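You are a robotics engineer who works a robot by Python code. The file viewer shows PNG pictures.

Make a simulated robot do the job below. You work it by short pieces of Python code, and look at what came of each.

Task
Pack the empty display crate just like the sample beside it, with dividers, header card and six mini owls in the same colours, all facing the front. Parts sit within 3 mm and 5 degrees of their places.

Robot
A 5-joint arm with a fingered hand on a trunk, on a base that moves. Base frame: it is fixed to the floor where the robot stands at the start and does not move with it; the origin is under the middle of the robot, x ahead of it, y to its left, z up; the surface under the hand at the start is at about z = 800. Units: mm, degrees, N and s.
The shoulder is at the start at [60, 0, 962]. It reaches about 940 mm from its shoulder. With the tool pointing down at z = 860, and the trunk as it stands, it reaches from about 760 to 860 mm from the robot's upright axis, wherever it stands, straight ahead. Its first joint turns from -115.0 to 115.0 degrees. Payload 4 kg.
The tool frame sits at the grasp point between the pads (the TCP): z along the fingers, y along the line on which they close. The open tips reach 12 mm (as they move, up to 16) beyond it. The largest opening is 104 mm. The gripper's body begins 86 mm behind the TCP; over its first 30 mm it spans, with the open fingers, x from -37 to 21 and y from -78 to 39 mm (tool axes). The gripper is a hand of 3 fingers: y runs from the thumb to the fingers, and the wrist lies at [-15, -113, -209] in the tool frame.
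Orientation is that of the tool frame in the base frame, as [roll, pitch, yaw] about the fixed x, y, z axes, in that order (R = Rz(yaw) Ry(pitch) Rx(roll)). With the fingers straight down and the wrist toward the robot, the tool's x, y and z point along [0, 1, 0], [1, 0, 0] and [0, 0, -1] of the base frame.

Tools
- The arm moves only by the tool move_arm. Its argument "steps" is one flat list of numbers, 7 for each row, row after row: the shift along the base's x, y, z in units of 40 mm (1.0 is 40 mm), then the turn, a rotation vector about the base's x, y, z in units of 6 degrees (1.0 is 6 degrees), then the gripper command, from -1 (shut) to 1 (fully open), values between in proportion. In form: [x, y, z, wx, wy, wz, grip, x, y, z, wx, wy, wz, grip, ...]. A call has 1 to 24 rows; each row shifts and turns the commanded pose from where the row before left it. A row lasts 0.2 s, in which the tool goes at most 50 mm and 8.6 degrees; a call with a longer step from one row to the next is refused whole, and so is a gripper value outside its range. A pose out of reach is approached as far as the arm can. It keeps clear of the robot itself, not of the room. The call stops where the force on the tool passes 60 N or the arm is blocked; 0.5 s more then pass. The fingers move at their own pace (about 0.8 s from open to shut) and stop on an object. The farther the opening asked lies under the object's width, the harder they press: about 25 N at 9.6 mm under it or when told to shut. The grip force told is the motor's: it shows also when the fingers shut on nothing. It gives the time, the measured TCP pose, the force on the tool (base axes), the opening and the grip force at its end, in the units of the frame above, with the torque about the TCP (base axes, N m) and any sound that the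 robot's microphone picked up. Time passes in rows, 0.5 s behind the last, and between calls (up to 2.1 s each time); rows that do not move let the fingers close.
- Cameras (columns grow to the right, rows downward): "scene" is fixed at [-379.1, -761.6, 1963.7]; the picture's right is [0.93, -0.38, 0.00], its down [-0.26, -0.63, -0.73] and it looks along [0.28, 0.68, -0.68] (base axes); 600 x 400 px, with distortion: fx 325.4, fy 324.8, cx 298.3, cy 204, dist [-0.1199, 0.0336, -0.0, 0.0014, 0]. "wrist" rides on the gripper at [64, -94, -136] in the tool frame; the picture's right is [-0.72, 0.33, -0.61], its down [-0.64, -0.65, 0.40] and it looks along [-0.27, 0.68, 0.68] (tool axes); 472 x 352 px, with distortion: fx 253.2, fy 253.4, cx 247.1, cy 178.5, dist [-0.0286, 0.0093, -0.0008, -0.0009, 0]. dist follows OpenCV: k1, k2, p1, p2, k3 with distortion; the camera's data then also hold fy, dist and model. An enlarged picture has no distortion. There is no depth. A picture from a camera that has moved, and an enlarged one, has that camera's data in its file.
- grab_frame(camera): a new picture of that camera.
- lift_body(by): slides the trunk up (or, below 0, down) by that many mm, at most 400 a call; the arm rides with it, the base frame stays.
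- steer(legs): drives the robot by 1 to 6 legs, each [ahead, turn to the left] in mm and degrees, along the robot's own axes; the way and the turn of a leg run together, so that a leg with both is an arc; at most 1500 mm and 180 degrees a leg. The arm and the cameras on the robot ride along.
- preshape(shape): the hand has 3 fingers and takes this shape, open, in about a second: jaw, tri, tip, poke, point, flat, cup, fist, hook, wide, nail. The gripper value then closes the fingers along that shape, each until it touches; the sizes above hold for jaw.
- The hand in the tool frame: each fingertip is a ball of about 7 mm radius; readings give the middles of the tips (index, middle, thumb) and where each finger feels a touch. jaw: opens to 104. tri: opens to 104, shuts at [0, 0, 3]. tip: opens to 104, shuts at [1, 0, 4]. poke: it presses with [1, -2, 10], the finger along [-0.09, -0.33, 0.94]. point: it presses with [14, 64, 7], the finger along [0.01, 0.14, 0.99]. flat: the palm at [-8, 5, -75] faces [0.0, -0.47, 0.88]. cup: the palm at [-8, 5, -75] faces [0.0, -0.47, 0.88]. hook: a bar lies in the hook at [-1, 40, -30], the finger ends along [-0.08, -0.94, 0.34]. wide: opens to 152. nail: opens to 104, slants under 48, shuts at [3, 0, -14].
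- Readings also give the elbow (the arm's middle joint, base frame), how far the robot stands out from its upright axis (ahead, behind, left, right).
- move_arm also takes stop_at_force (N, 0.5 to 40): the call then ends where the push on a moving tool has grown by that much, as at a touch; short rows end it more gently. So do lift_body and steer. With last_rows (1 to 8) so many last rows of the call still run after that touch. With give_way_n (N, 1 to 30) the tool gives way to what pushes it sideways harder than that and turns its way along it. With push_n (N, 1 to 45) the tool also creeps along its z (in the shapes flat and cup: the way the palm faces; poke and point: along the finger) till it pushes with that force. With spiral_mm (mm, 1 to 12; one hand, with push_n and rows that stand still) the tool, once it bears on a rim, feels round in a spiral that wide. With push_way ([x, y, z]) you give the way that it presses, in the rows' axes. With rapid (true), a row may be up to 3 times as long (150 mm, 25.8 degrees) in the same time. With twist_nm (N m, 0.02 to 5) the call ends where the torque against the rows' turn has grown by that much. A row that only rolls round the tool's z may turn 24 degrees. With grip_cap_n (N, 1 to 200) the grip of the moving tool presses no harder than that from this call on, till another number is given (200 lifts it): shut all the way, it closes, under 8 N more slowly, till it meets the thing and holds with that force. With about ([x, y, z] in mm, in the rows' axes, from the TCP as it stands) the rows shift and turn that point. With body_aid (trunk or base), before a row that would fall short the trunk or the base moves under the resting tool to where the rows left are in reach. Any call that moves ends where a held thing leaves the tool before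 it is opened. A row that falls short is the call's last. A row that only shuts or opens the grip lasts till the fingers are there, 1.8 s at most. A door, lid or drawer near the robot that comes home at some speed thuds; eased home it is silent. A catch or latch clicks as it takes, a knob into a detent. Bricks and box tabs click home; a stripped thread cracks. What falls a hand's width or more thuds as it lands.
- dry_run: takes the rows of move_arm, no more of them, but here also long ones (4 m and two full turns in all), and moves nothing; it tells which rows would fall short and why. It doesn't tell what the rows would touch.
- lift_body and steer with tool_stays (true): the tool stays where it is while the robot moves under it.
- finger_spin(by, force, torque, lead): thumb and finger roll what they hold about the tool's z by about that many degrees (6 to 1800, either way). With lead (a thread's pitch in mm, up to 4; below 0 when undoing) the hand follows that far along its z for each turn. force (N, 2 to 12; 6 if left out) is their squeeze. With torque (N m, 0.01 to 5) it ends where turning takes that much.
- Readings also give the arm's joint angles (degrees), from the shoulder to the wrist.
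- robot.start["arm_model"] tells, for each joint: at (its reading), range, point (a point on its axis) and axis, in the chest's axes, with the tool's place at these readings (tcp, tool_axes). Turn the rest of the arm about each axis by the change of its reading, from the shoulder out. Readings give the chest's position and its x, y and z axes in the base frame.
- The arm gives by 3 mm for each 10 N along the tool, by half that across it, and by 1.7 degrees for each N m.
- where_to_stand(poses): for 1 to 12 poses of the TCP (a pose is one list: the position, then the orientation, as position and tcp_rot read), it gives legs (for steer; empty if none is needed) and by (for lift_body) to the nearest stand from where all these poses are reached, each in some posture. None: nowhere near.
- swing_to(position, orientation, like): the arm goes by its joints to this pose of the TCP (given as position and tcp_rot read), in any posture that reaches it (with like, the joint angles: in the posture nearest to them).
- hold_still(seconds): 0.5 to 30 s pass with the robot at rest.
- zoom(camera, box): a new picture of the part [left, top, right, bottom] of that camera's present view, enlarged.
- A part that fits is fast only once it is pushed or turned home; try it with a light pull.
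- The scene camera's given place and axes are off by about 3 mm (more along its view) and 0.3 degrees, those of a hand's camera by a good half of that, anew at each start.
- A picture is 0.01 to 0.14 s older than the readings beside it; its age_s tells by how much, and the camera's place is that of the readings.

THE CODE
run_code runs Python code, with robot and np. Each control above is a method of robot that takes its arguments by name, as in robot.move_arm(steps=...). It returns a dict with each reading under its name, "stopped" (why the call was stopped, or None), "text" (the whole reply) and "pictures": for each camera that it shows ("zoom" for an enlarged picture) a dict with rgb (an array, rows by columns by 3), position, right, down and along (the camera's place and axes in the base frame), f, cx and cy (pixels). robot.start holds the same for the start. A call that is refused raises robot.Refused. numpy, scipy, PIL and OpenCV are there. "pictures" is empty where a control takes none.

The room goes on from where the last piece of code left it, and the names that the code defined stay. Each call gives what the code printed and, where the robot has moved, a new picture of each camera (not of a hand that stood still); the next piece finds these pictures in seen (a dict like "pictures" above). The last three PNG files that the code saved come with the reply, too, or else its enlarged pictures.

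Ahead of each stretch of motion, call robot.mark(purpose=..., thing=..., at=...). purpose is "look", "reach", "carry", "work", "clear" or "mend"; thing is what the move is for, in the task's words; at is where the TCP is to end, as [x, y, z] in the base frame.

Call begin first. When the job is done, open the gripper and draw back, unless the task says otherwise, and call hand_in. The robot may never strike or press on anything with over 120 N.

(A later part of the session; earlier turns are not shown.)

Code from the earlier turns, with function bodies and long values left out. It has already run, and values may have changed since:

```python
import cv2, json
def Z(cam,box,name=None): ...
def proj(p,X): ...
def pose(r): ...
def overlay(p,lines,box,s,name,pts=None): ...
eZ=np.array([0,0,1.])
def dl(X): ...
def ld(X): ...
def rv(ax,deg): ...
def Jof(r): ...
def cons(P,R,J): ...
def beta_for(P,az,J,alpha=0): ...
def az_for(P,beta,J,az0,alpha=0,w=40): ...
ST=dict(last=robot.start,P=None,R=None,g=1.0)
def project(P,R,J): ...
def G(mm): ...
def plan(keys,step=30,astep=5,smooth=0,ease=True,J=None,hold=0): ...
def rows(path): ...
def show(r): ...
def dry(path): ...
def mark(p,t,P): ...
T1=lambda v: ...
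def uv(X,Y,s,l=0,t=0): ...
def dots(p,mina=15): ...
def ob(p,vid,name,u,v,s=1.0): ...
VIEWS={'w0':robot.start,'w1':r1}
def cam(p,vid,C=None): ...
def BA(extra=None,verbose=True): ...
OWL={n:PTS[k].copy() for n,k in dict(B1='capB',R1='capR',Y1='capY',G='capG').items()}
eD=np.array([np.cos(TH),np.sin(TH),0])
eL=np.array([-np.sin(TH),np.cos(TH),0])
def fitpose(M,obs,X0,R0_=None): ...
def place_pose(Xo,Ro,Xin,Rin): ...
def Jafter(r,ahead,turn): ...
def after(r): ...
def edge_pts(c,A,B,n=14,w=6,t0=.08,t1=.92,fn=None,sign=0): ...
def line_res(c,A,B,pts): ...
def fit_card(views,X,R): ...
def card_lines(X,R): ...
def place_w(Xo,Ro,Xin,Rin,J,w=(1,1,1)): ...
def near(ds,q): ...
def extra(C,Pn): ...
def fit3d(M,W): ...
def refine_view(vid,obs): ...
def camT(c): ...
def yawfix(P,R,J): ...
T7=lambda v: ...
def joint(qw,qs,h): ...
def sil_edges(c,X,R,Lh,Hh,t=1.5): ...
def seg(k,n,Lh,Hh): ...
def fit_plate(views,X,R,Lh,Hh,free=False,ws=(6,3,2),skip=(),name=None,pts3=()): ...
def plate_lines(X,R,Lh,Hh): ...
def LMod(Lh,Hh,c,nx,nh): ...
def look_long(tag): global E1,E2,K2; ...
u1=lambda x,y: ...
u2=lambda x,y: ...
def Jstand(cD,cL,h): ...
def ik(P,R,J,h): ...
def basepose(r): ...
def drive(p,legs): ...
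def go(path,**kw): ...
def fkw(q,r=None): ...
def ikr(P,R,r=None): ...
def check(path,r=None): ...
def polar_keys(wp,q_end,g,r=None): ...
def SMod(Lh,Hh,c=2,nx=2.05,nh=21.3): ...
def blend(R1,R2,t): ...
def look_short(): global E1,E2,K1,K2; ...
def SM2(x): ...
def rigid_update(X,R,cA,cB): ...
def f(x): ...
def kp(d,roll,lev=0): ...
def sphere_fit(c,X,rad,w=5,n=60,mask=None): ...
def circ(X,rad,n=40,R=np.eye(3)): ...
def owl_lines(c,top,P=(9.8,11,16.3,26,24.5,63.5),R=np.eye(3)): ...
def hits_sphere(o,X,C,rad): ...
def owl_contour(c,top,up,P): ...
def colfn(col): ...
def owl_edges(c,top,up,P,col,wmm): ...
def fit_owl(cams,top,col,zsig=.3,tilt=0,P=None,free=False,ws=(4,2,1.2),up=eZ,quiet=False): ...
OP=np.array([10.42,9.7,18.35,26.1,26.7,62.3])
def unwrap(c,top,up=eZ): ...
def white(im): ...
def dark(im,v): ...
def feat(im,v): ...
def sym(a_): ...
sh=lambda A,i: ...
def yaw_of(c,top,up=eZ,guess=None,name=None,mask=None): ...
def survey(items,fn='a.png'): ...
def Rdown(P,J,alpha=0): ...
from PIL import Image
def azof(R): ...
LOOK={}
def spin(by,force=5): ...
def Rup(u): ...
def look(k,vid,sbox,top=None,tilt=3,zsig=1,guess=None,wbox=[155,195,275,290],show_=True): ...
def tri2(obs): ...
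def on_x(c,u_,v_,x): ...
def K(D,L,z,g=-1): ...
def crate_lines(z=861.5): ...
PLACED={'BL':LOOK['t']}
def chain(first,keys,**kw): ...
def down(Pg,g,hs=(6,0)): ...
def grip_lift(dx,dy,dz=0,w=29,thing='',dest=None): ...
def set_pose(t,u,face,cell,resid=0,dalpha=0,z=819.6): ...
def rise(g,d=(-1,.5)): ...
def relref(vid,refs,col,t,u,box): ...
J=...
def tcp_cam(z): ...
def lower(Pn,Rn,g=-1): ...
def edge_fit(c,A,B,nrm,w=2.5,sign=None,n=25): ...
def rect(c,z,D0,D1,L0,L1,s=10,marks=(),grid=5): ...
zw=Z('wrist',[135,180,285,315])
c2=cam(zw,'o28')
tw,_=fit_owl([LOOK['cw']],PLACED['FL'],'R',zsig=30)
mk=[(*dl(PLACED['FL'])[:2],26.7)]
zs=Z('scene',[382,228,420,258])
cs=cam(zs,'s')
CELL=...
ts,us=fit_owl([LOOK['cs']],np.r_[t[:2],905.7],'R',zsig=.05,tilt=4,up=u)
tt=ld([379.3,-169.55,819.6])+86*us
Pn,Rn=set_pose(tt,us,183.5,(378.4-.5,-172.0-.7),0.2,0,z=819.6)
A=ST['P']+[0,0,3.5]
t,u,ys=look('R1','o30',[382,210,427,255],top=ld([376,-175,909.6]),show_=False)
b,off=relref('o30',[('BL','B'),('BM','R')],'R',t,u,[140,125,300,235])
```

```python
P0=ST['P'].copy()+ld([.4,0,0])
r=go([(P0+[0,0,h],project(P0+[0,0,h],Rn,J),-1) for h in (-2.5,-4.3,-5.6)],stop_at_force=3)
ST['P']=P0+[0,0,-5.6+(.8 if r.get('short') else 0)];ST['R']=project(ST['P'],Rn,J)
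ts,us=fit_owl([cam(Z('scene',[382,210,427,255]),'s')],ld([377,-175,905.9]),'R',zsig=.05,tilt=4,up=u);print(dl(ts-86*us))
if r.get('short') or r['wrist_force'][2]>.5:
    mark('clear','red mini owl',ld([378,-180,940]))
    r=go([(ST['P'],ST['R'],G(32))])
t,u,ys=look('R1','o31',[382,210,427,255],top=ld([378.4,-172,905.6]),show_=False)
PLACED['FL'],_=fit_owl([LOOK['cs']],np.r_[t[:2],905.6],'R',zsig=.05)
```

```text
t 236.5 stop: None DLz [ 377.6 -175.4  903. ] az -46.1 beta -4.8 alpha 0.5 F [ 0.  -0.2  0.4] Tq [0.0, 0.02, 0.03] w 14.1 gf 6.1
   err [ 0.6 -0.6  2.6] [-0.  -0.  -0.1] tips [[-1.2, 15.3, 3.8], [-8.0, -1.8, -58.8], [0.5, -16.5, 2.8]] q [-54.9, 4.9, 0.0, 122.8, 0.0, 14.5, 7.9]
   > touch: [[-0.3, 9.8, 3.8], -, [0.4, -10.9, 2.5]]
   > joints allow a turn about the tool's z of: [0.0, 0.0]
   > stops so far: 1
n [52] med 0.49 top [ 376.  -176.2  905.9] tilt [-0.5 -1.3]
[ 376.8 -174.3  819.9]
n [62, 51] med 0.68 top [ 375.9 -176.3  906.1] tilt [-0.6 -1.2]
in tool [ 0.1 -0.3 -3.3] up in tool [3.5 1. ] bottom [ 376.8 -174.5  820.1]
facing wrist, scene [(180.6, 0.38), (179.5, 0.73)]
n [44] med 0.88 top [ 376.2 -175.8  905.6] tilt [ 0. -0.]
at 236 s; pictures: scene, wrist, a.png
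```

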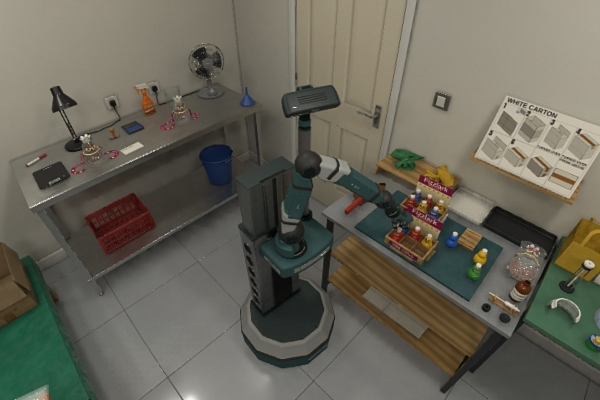

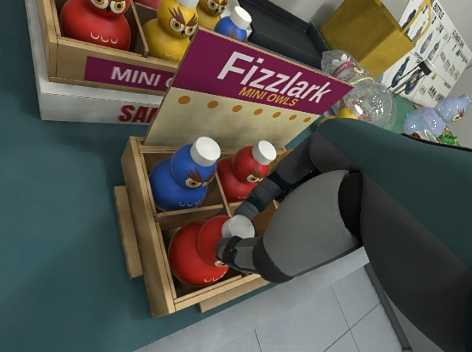

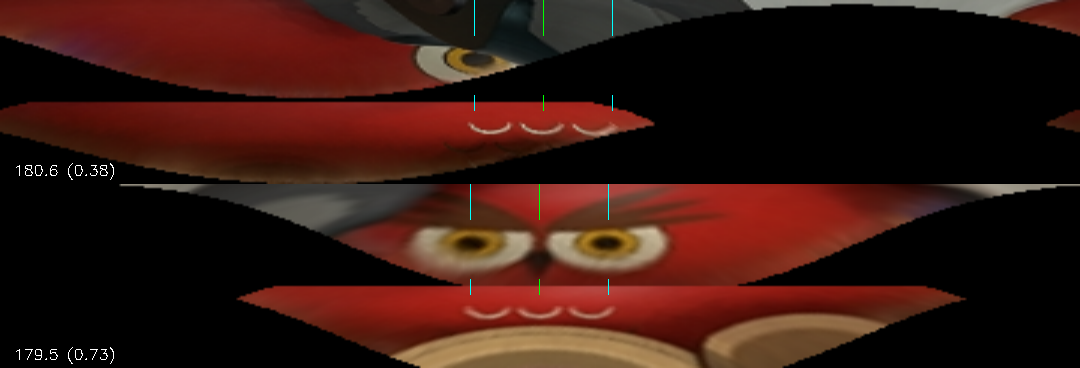

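```python
P0=ST['P'].copy();d=ld([1.0,1.4,0])
r=go([(X,project(X,Rn,J),-1) for X in (P0+.5*d+[0,0,1.5],P0+d+[0,0,1.5],P0+d+[0,0,.5],P0+d+[0,0,-.3])])
ts,us=fit_owl([cam(Z('scene',[382,210,427,255]),'s')],ld([377,-175,905.9]),'R',zsig=.05,tilt=4,up=u);print(dl(ts-86*us))
t,u,ys=look('R1','o32',[382,210,427,255],top=ts,show_=False)
```

```text
t 237.5 stop: None DLz [ 376.3 -173.   902.5] az -46.0 beta -4.9 alpha 0.4 F [ 1.4 -0.2  1.5] Tq [0.01, -0.03, 0.0] w 14.1 gf 5.6
   err [-1.7  0.4  2.4] [ 0.   0.1 -0.1] tips [[-1.2, 15.3, 3.8], [-8.0, -1.8, -58.8], [0.5, -16.5, 2.8]] q [-55.1, 4.7, 0.0, 123.1, 0.0, 14.3, 8.0]
   > touch: [[-0.4, 9.3, 3.9], -, [0.5, -10.2, 2.3]]
   > joints allow a turn about the tool's z of: [0.0, 0.0]
   > stops so far: 1
n [53] med 0.46 top [ 375.7 -173.6  905.9] tilt [-1.  -0.7]
[ 377.3 -172.6  819.9]
n [60, 54] med 1.01 top [ 376.9 -173.6  905.4] tilt [-0.9 -1. ]
in tool [-0.8  1.2 -2.1] up in tool [3.6 0.5] bottom [ 378.2 -172.2  819.5]
facing wrist, scene [(181.2, 0.29), (179.6, 0.74)]
at 238 s; pictures: scene, wrist, a.png
```

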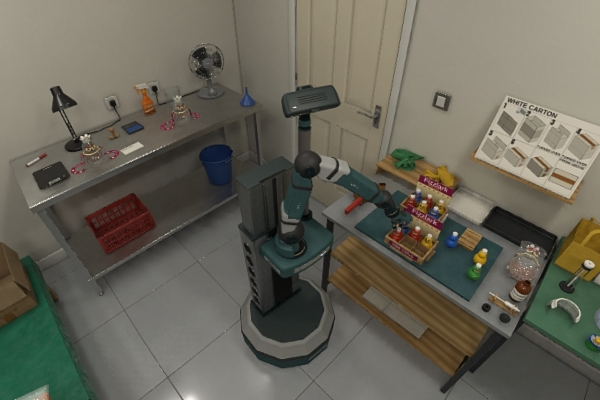

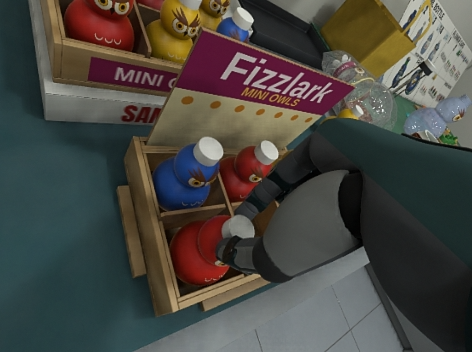

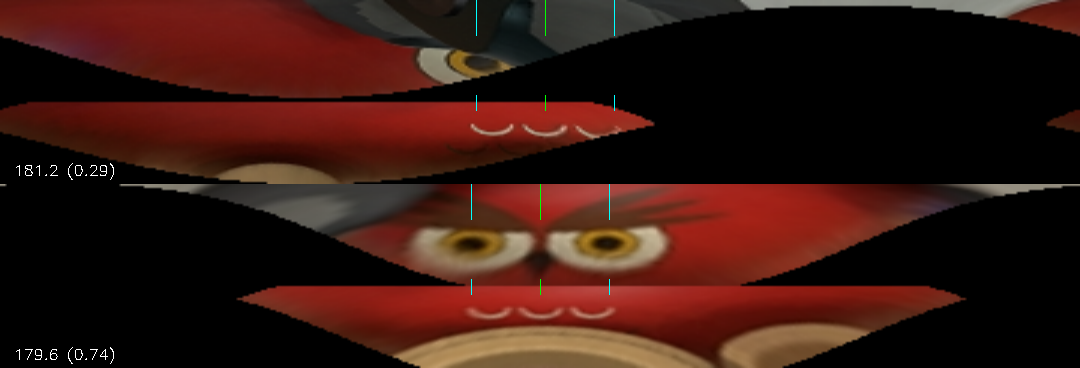

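```python
mark('clear','red mini owl',ld([376,-180,940]))
r=go([(ST['P'],ST['R'],G(32))])
t,u,ys=look('R1','o33',[382,210,427,255],top=ld([378,-172,905.6]),show_=False)
PLACED['FL'],_=fit_owl([LOOK['cs']],np.r_[t[:2],905.6],'R',zsig=.05)
```

```text
t 239.0 stop: None DLz [ 376.3 -172.7  902.5] az -46.0 beta -4.9 alpha 0.4 F [0.  1.1 0.3] Tq [0.0, 0.0, 0.0] w 30.1 gf 0.1
   err [-1.8  0.7  2.4] [ 0.   0.1 -0.1] tips [[0.3, 23.7, 4.7], [-8.8, -4.0, -48.0], [0.8, -23.7, 3.6]] q [-55.1, 4.8, 0.0, 123.2, 0.0, 14.3, 8.0]
   > mean force: [0.21, -0.01, 0.54]
   > joints allow a turn about the tool's z of: [0.0, 0.0]
   > stops so far: 1
n [62, 53] med 1.15 top [ 378.8 -172.2  905.4] tilt [ 0.  -0.1]
in tool [ 2.4  0.7 -3.1] up in tool [4.8 0.5] bottom [ 378.7 -172.   819.4]
facing wrist, scene [(181.2, 0.16), (179.4, 0.86)]
n [56] med 0.46 top [ 377.6 -172.2  905.6] tilt [-0.  0.]
at 239 s; pictures: scene, wrist, a.png
```

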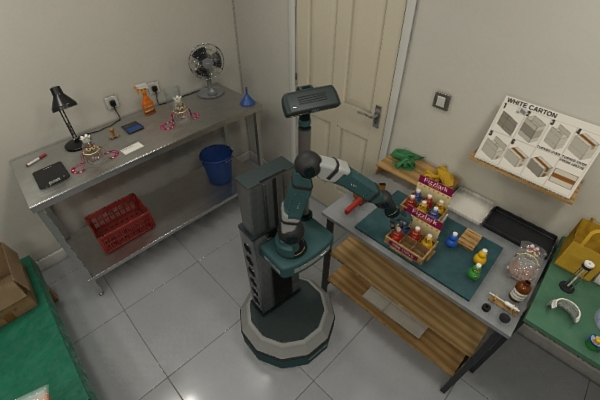

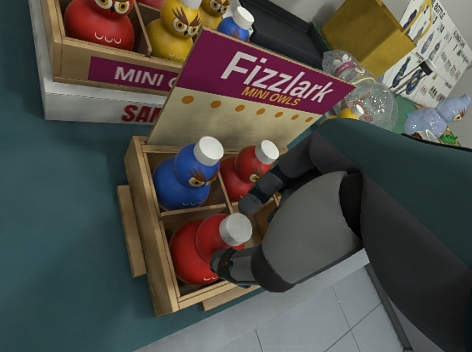

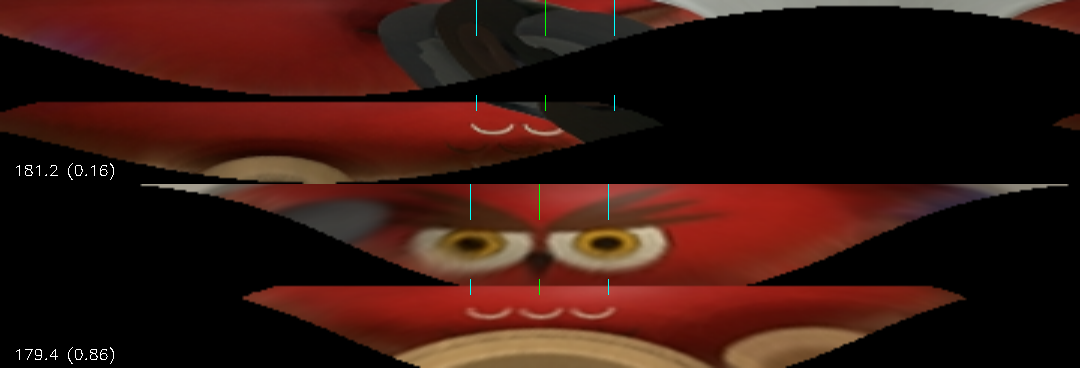

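```python
path=chain(rise(G(32),(0,0)),[K(380,-215,940,G(34)),K(402,-315,943,G(36)),K(460,-388,943,G(38)),K(535,-395,943,G(38))],step=36,smooth=.7,ease=True)
for P,R,g in path: print(dl(P).round(1),round(azof(R),1))
mark('reach','yellow mini owl',np.r_[OWL['Y1'][:2],897])
r=go(path)
if not r.get('short'):
    zc=ST['P'][2]
    r=robot.steer(legs=[[120,0]]);after(r);J=Jof(r);VIEWS['o34']=r
    ST['P'][2]=zc;ST['R']=project(ST['P'],ST['R'],J)
    zy=Z('wrist',[140,175,260,275],'b.png');cy_=cam(zy,'o34')
    ty,_=fit_owl([cy_],OWL['Y1'],'Y',zsig=30,ws=(6,4,2,1.2));Pc=tcp_cam(zy);print(dl(Pc))
```

```text
[ 378.  -173.4  906.1] -45.9
[ 378.  -173.4  920.1] -45.9
[ 378.8 -189.3  927.7] -44.6
[ 382.2 -221.9  938.5] -42.8
[ 389.  -255.9  941.2] -44.8
[ 396.6 -290.3  942.3] -46.7
[ 409.5 -322.2  942.9] -48.0
[ 430.1 -350.4  943. ] -48.3
[ 452.9 -376.4  943. ] -48.4
[ 482.5 -389.8  943. ] -47.3
[ 517.5 -393.4  943. ] -45.5
[ 535. -395.  943.] -44.6
t 241.9 stop: None DLz [ 533.9 -395.9  946.3] az -44.7 beta 0.1 alpha -0.0 F [ 0.2 -0.2  0.7] Tq [-0.01, 0.02, 0.01] w 34.4 gf 0.0
   err [-1.1 -0.9  3.3] [-0.1  0.1 -0.1] tips [[-0.3, 24.6, 3.8], [-8.7, -4.5, -47.2], [0.6, -26.0, 3.1]] q [-49.9, 49.4, 0.0, 46.5, 0.0, 47.2, -0.1]
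   > joints allow a turn about the tool's z of: [0.0, 0.0]
   > stops so far: 1
t 243.3 stop: None DLz [ 522.2 -515.9  946.5] az -44.9 beta -0.0 alpha -0.1 F [ 0.8 -0.2  0.6] Tq [-0.01, 0.01, 0.02] w 34.4 gf 0.0
   err [ -12.8 -120.9    3.5] [ 0.1  0.1 -0.3] tips [[-0.3, 24.6, 3.8], [-8.7, -4.5, -47.2], [0.2, -27.6, 2.8]] q [-50.0, 49.1, 0.0, 46.9, 0.0, 46.9, 0.0]
   > stops so far: 1
   base [-39.0, 53.0, -72.4] J [-21.6   3.4 961.3] chest [-39.4, 52.1, 961.3]
n [83] med 0.48 top [ 539.8 -516.2  899.7] tilt [0. 0.]
[ 521.8 -517.   946.1]
at 243 s; pictures: scene, wrist, b.png
```

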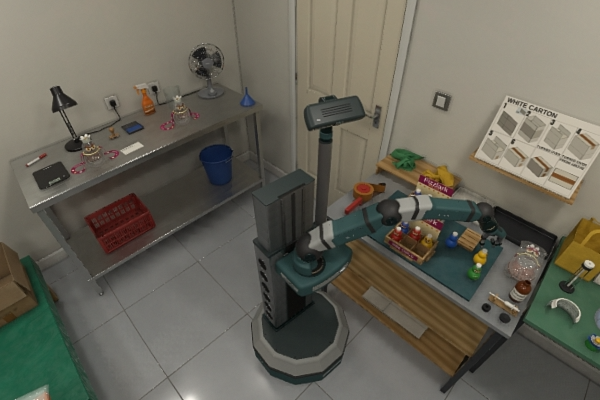

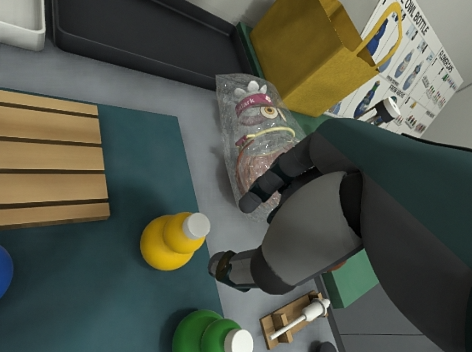

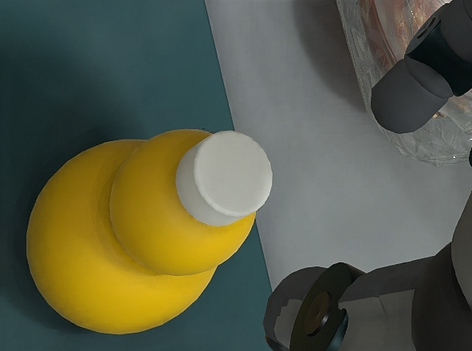

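```python
Pg=ST['P']+(ty-Pc)-[0,0,2.0];print(dl(Pg));D_,L_=dl(Pg)[:2]
path=plan([K(D_-2,L_,Pg[2]+30,G(38)),K(D_,L_,Pg[2]+15,G(38))],step=22,smooth=.4,ease=False)+down(Pg,G(38))
for P,R,g in path: print(dl(P).round(1),round(azof(R),1))
mark('reach','yellow mini owl',Pg)
r=go(path)
t,u,ys=look('Y1','o35',[460,232,505,272],tilt=.1,guess=292)
print('az',azof(ST['R']),azof(Rdown(ld([*CELL['FM'],901]),J)))
```

```text
[ 540.2 -515.2  894.6]
[ 534.7 -515.3  927.9] -44.1
[ 540.2 -515.2  909.6] -43.8
[ 540.2 -515.2  900.6] -43.8
[ 540.2 -515.2  894.6] -43.8
t 244.5 stop: None DLz [ 540.4 -514.1  897.6] az -44.1 beta -0.1 alpha 0.0 F [0.  0.  0.7] Tq [0.01, 0.05, -0.01] w 34.4 gf 0.0
   err [0.3 1.  3. ] [ 0.1 -0.1 -0.3] tips [[-0.3, 24.6, 3.8], [-8.7, -4.5, -47.2], [0.2, -27.6, 2.8]] q [-51.0, 53.8, 0.0, 46.3, 0.0, 42.9, 0.1]
   > joints allow a turn about the tool's z of: [0.0, 0.0]
   > stops so far: 1
n [66, 76] med 0.84 top [ 539.3 -514.9  899.4] tilt [0. 0.]
in tool [-0.  -0.8 -2. ] up in tool [0.1 0. ] bottom [ 539.2 -514.9  813.4]
facing wrist, scene [(307.9, 0.0), (292.3, 0.21)]
az -43.84363186279171 -32.49868522908756
at 244 s; pictures: scene, wrist, a.png, b.png, c.png
```

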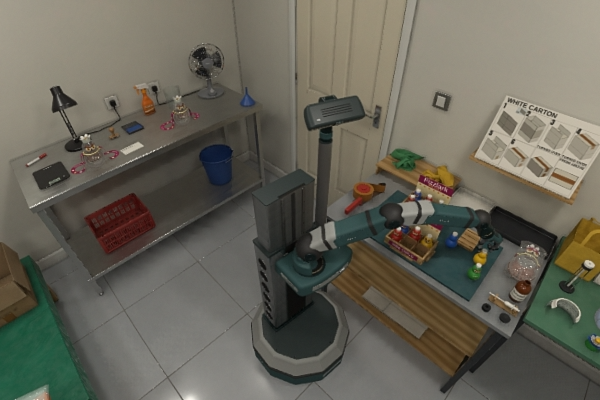

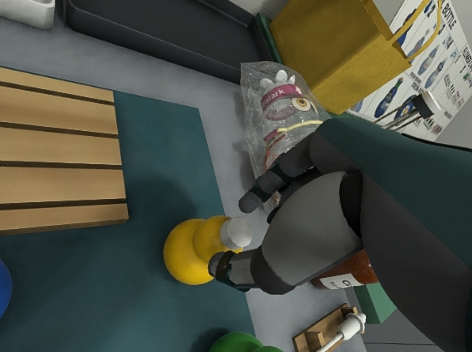

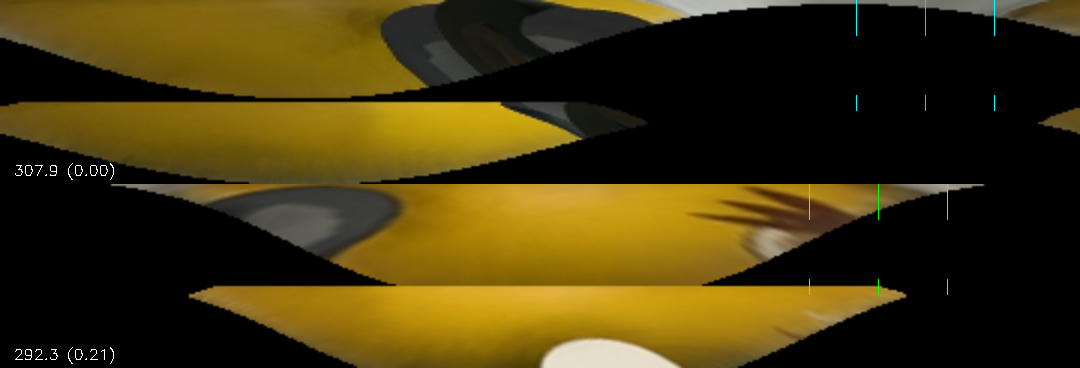

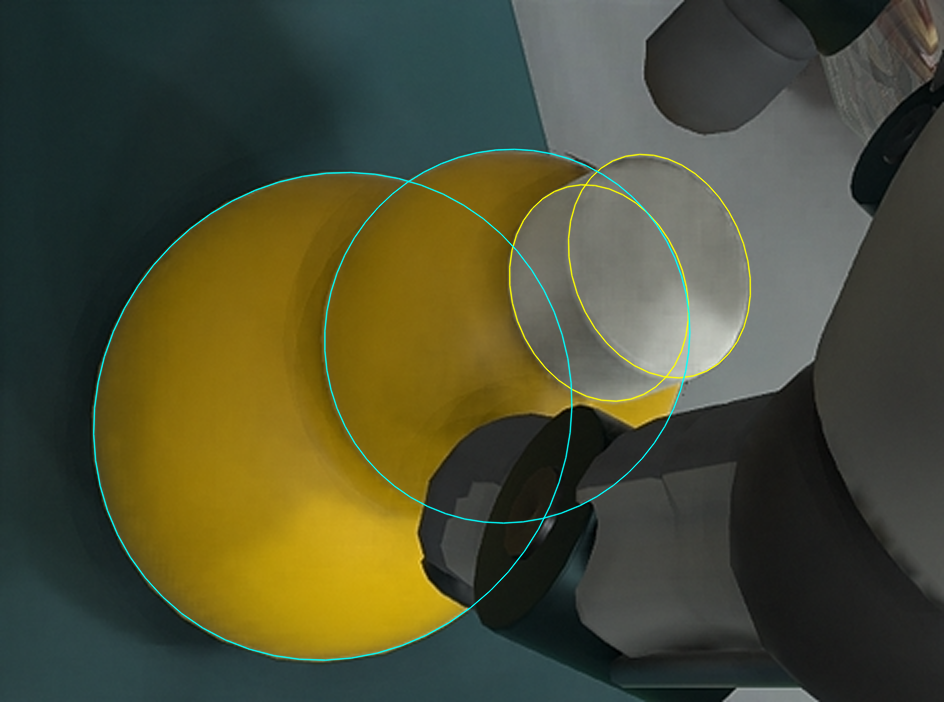

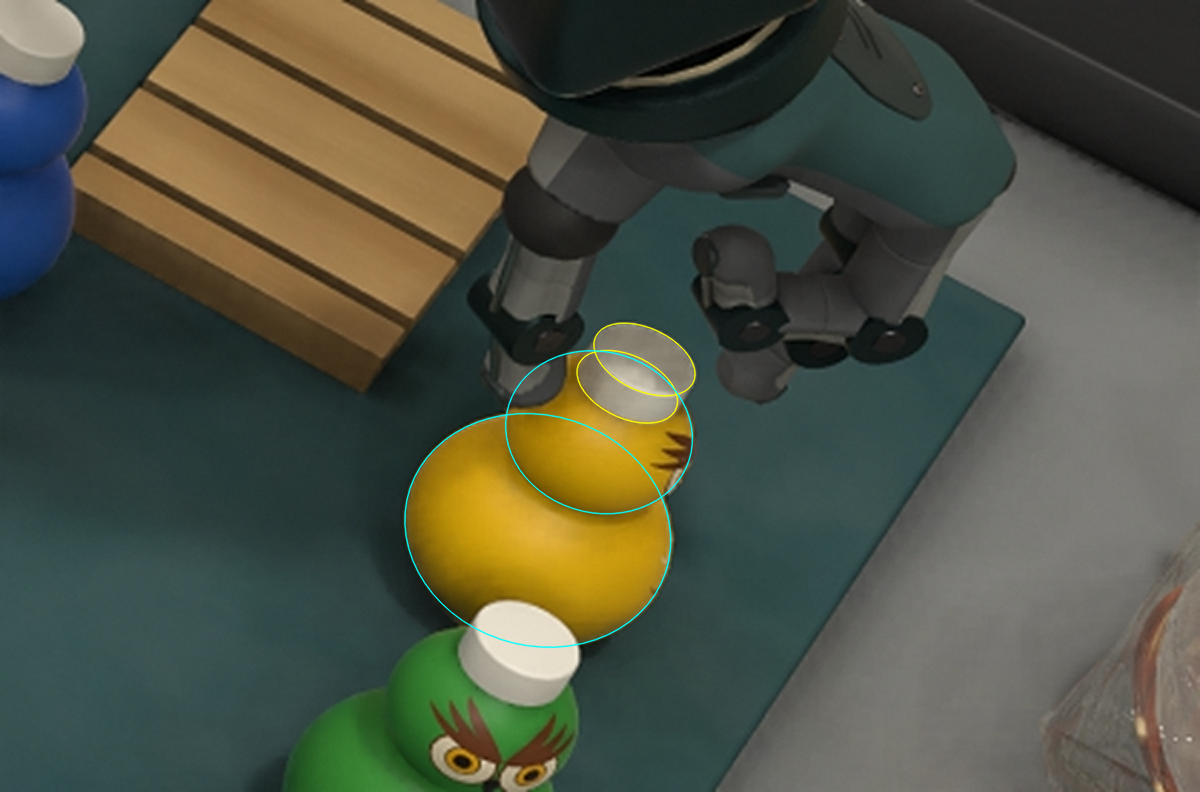

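```python
OWL['Y1']=t
mark('work','yellow mini owl',Pg)
r=spin(82)
t,u,ys=look('Y1','o36',[460,232,505,272],tilt=1)
```

```text
spin 82 rolled 75.0 strokes 4 stopped it turns too hard, or the strokes slip, at about 0.01 N m tips [[4.8, 18.1, 4.9], [-8.5, -3.3, -48.4], [-5.7, -21.0, 2.9]] w 19.6 t 255.6
n [22, 8] med 1.76 top [ 540.9 -516.7  897.6] tilt [  4.6 -11.2]
in tool [-0.1  1.8 -0. ] up in tool [-4.7 11.1] bottom [ 533.9 -499.8  813.6]
facing wrist, scene [(50.8, 0.04), (241.7, 0.14)]
at 256 s; pictures: scene, wrist, a.png, b.png, c.png
```

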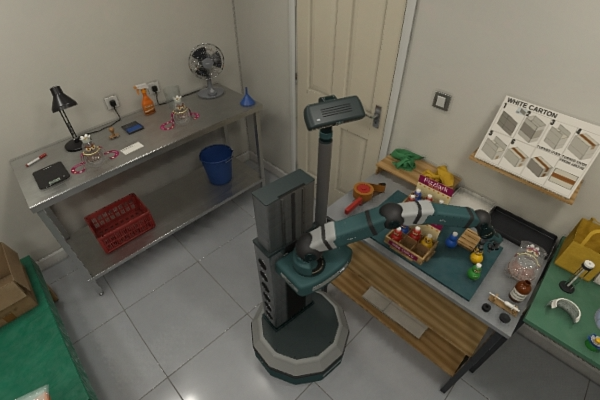

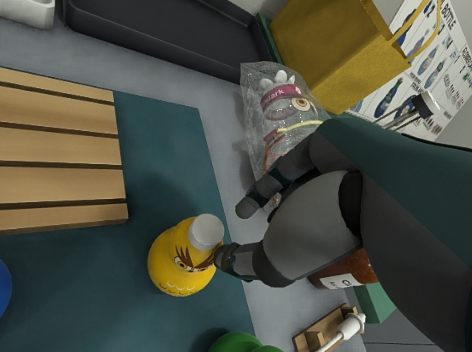

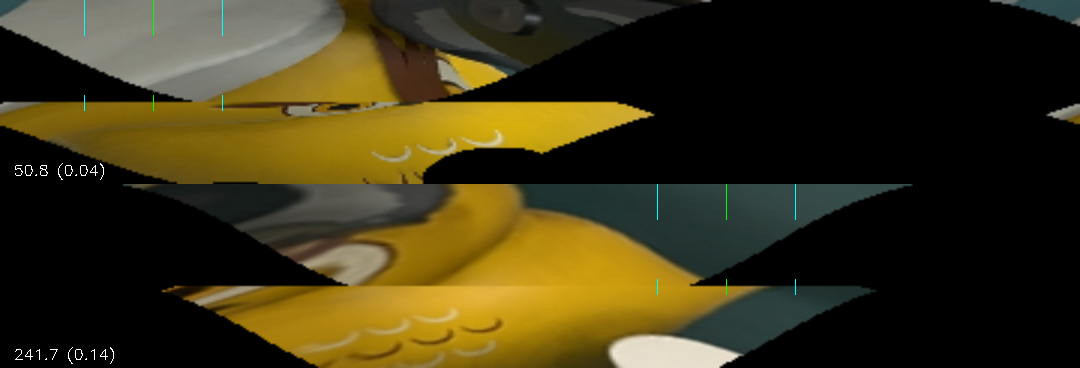

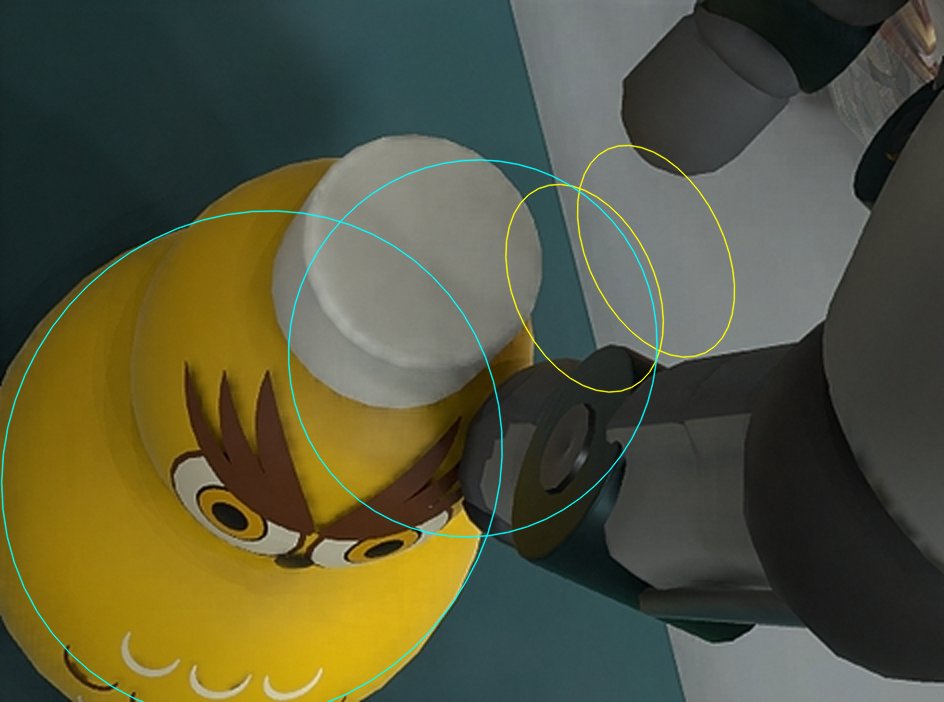

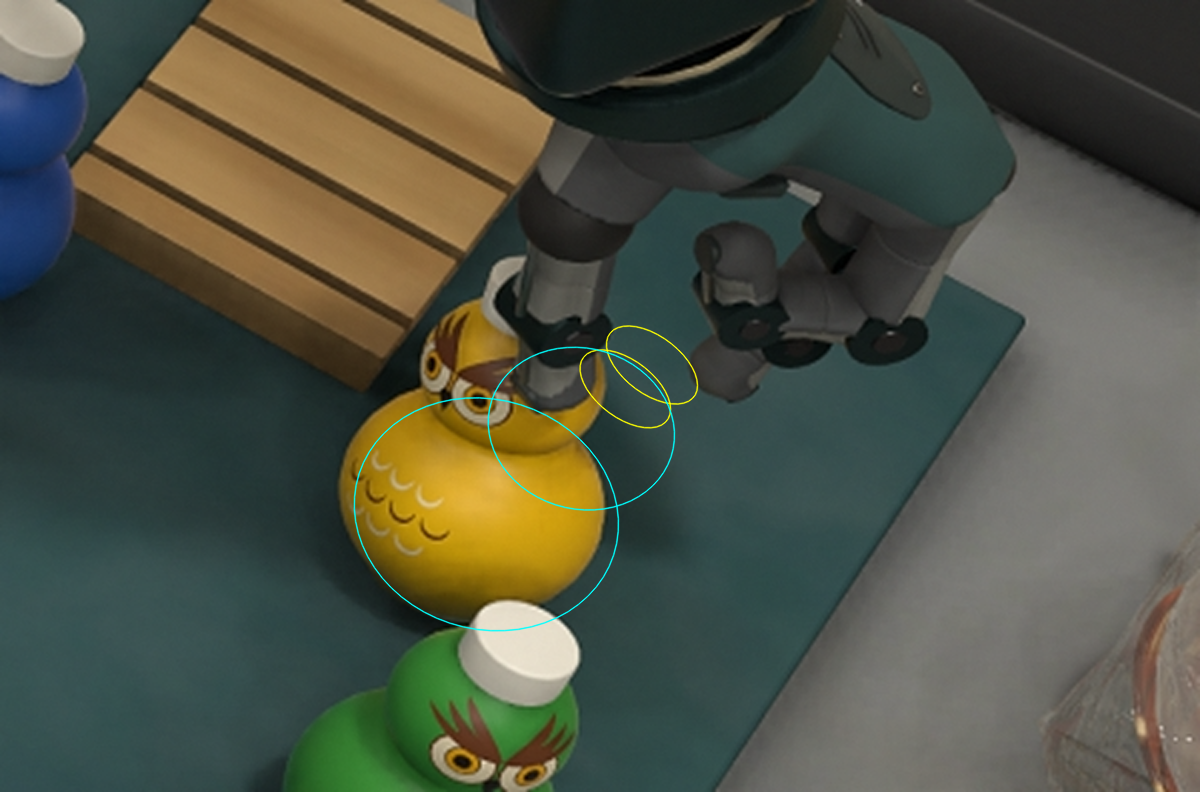

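```python
print(r['text'])
VIEWS['o36']=r
for i in range(2):
    zw=Z('wrist',[135,195,270,305]);zs=Z('scene',[460,232,505,272]);cw,cs=cam(zw,'o36'),cam(zs,'s')
    print('age',zw.get('age_s'))
    t0=ld([549,-497,898]);u0=ld([.12,.1,1]);u0/=np.linalg.norm(u0)
    t,u=fit_owl([cw,cs],t0,'Y',zsig=5,tilt=20,up=u0,ws=(10,8,6,4,2,1.2))
    P,R=tcp_cam(zw),pose(r)[1];print('in tool',(R.T@(t-P)).round(1),'up',np.degrees(R.T@u)[:2].round(1),'bottom',dl(t-86*u).round(1))
overlay(cw,owl_lines(cw,t,OP,Rup(u)),[0,0,cw['rgb'].shape[1],cw['rgb'].shape[0]],2,'b.png')
overlay(cs,owl_lines(cs,t,OP,Rup(u)),[0,0,cs['rgb'].shape[1],cs['rgb'].shape[0]],2,'c.png')
```

```text
time_s: 255.6
position: [695.6, -268.9, 897.8]
tcp_rot: [180.0, -0.1, 68.3]
wrist_force: [-1.4, -0.4, -0.4]
mean force: [0.01, -0.04, 0.21]
torque: [0.01, 0.0, 0.0]
gripper_width: 19.6
grip_force: 0.1
shape: tip
fingertips: [[4.8, 18.1, 4.9], [-8.5, -3.3, -48.4], [-5.7, -21.0, 2.9]]
joint angles: [-51.0, 53.7, 0.0, 46.4, 0.0, 42.8, 0.1]
elbow: [254.6, -113.0, 1135.5]
trunk travel left (down, up): [-475.0, 515.0]
robot x, y, heading: [-39.0, 53.1, -72.4]
stands out: [573.0, 286.0, 647.0, 326.0]
chest position: [-39.5, 52.5, 961.3]
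chest axes: [[0.3018, -0.9534, 0.0], [0.9534, 0.3018, -0.0002], [0.0002, 0.0, 1.0]]
stops so far: 1
fingers rolled: 75.0
strokes: 4
stopped: it turns too hard, or the strokes slip, at about 0.01 N m
age 0.027
n [75, 71] med 0.7 top [ 543.7 -489.9  900.5] tilt [8.6 9.7]
in tool [ 21.  -14.8  -2.9] up [13.  -0.6] bottom [ 530.8 -504.5  816.7]
age 0.027
n [75, 71] med 0.75 top [ 543.7 -489.9  900.5] tilt [8.6 9.7]
in tool [ 21.  -14.8  -2.9] up [13.  -0.6] bottom [ 530.8 -504.5  816.7]
at 256 s; pictures: b.png, c.png
```

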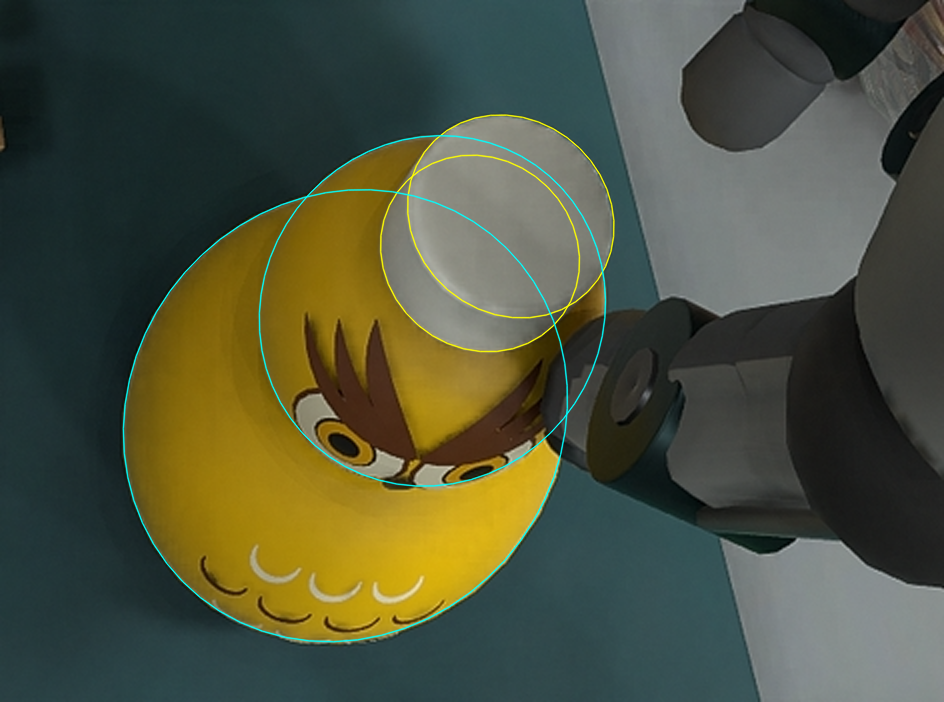

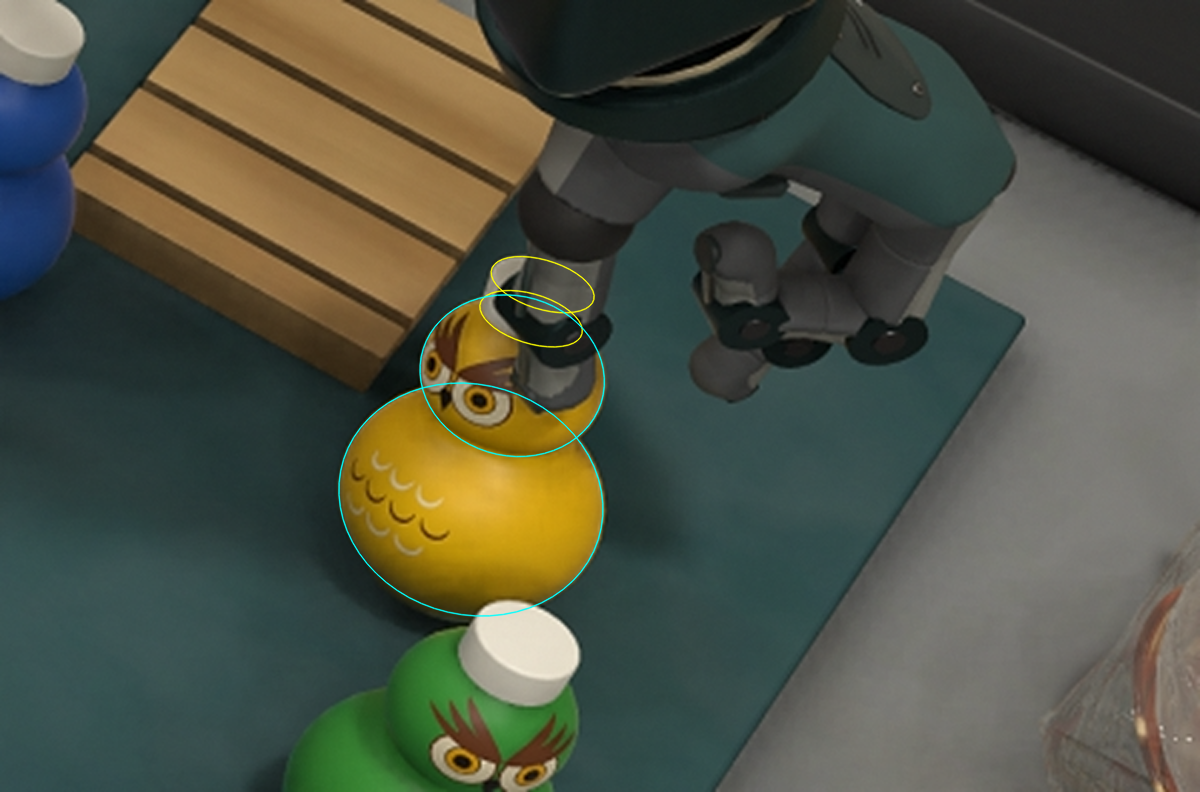

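```python
Pcmd=ST['P'].copy();Rcmd=ST['R'].copy()
mark('mend','yellow mini owl',Pcmd+[0,0,20])
r=robot.lift_body(by=20,stop_at_force=5);after(r);J=Jof(r)
ST['P']=Pcmd+[0,0,20];ST['R']=project(ST['P'],Rcmd,J)
print(r['fingertips'])
t,u,ys=look('Y1','o37',[460,232,505,272],top=ld([531,-504.5,899]),wbox=[130,195,265,305],tilt=5)
```

```text
t 257.7 stop: None DLz [ 541.1 -515.1  917.1] az -44.1 beta -0.1 alpha 0.0 F [ 0.1 -0.6 -0.8] Tq [0.0, -0.01, -0.01] w 23.6 gf 0.0
   err [ 1.   0.1 22.5] [ 0.1 -0.1 -0.3] tips [[0.3, 18.9, 4.1], [-8.9, -3.8, -46.8], [-1.5, -20.4, 3.2]] q [-51.0, 53.7, 0.0, 46.3, 0.0, 43.1, 0.1]
   > stops so far: 1
   base [-39.0, 53.1, -72.4] J [-20.8   3.5 979.9] chest [-38.7, 52.5, 979.9]
[[0.3, 18.9, 4.1], [-8.9, -3.8, -46.8], [-1.5, -20.4, 3.2]]
n [71, 71] med 1.47 top [ 530.8 -505.   899.7] tilt [-0.1  0.2]
in tool [  1.3 -15.1  16.5] up in tool [ 0.2 -0.3] bottom [ 531.  -505.3  813.7]
facing wrist, scene [(153.7, 0.57), (153.0, 0.5)]
at 258 s; pictures: scene, wrist, a.png, b.png, c.png
```

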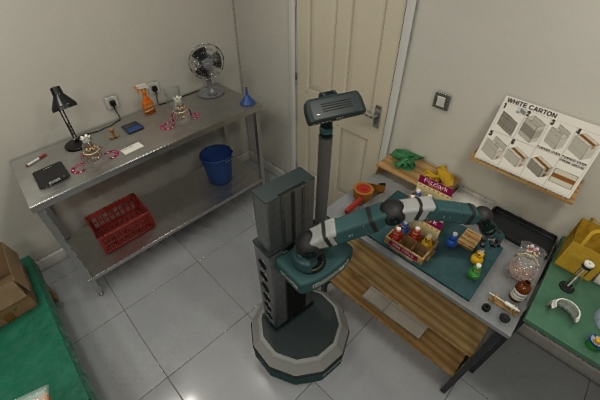

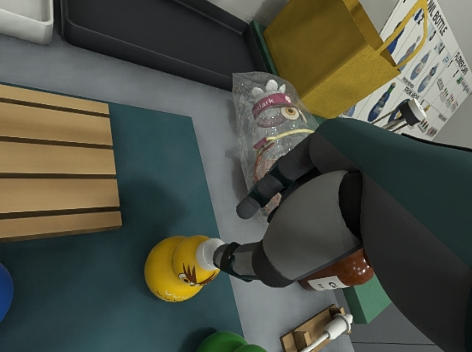

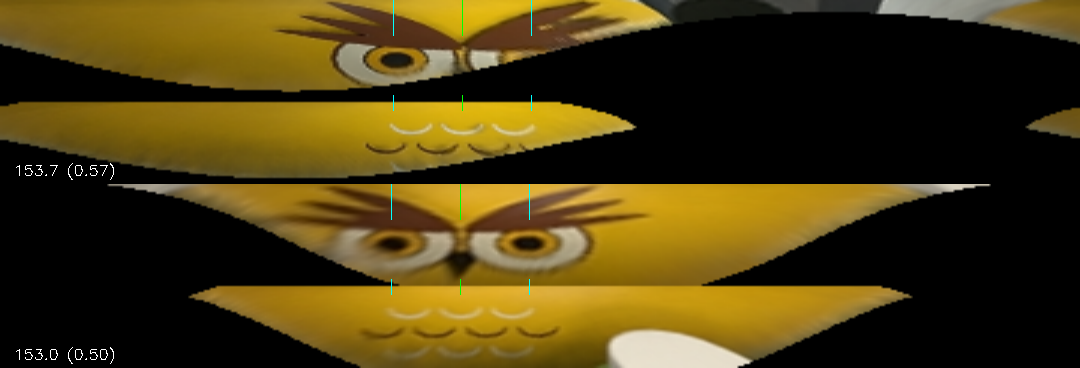

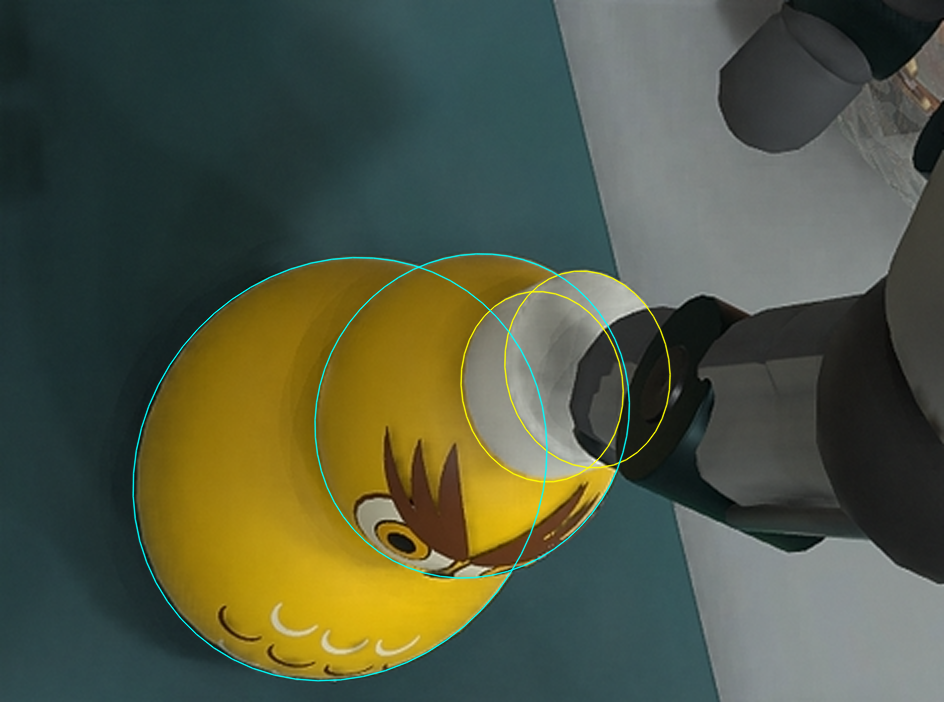

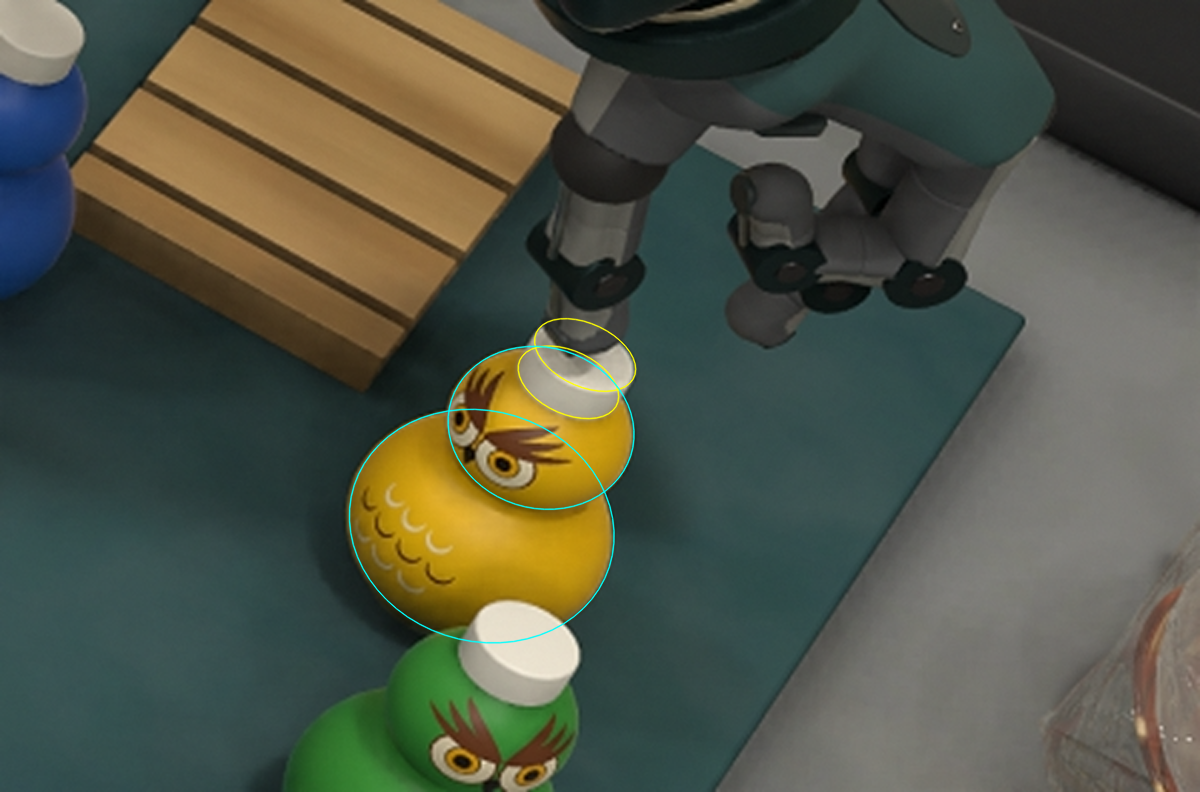

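```python
def intool(col,t,u=eZ,wbox=[155,195,275,290],vid='x',tilt=0):
    z=Z('wrist',wbox);c=cam(z,vid);tw,uw=fit_owl([c],t,col,zsig=30,up=u,tilt=tilt,quiet=True)
    v=pose(ST['last'])[1].T@(tw-tcp_cam(z));print('wrist-only in tool',v.round(1));return v
v=intool('Y',t,wbox=[130,195,265,305])
Pg=ST['P']+ST['R']@(v-[0.3,-0.5,-2.2]);print(dl(Pg))
A=np.r_[Pg[:2],ST['P'][2]]
path=[(X,Rdown(X,J),G(38)) for X in (ST['P']*.3+A*.7,A-[0,0,1],Pg+[0,0,8],Pg+[0,0,2],Pg)]
mark('mend','yellow mini owl',Pg)
r=go(path)
t,u,ys=look('Y1','o38',[460,232,505,272],top=t,tilt=.5);v=intool('Y',t)
```

```text
wrist-only in tool [  0.7 -14.2  17.4]
[ 530.5 -505.4  894.9]
t 258.8 stop: None DLz [ 530.4 -505.4  898.3] az -44.1 beta -0.1 alpha 0.0 F [ 0.2  0.7 -0.7] Tq [0.0, -0.01, 0.01] w 39.2 gf 0.1
   err [-0.2 -0.1  3.4] [ 0.1 -0.1 -0.3] tips [[-1.0, 26.6, 4.5], [-8.9, -3.8, -46.8], [0.1, -27.4, 3.6]] q [-50.9, 50.5, 0.0, 55.2, 0.0, 37.3, 0.1]
   > joints allow a turn about the tool's z of: [0.0, 0.0]
   > stops so far: 1
n [66, 77] med 1.04 top [ 530.2 -505.   900.1] tilt [-0.   0.1]
in tool [ 1.8 -0.6 -2.2] up in tool [ 0.1 -0.1] bottom [ 530.2 -505.1  814.1]
facing wrist, scene [(153.9, 0.39), (153.0, 0.4)]
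wrist-only in tool [ 1.5 -0.1 -1.7]
at 259 s; pictures: scene, wrist, a.png, b.png, c.png
```

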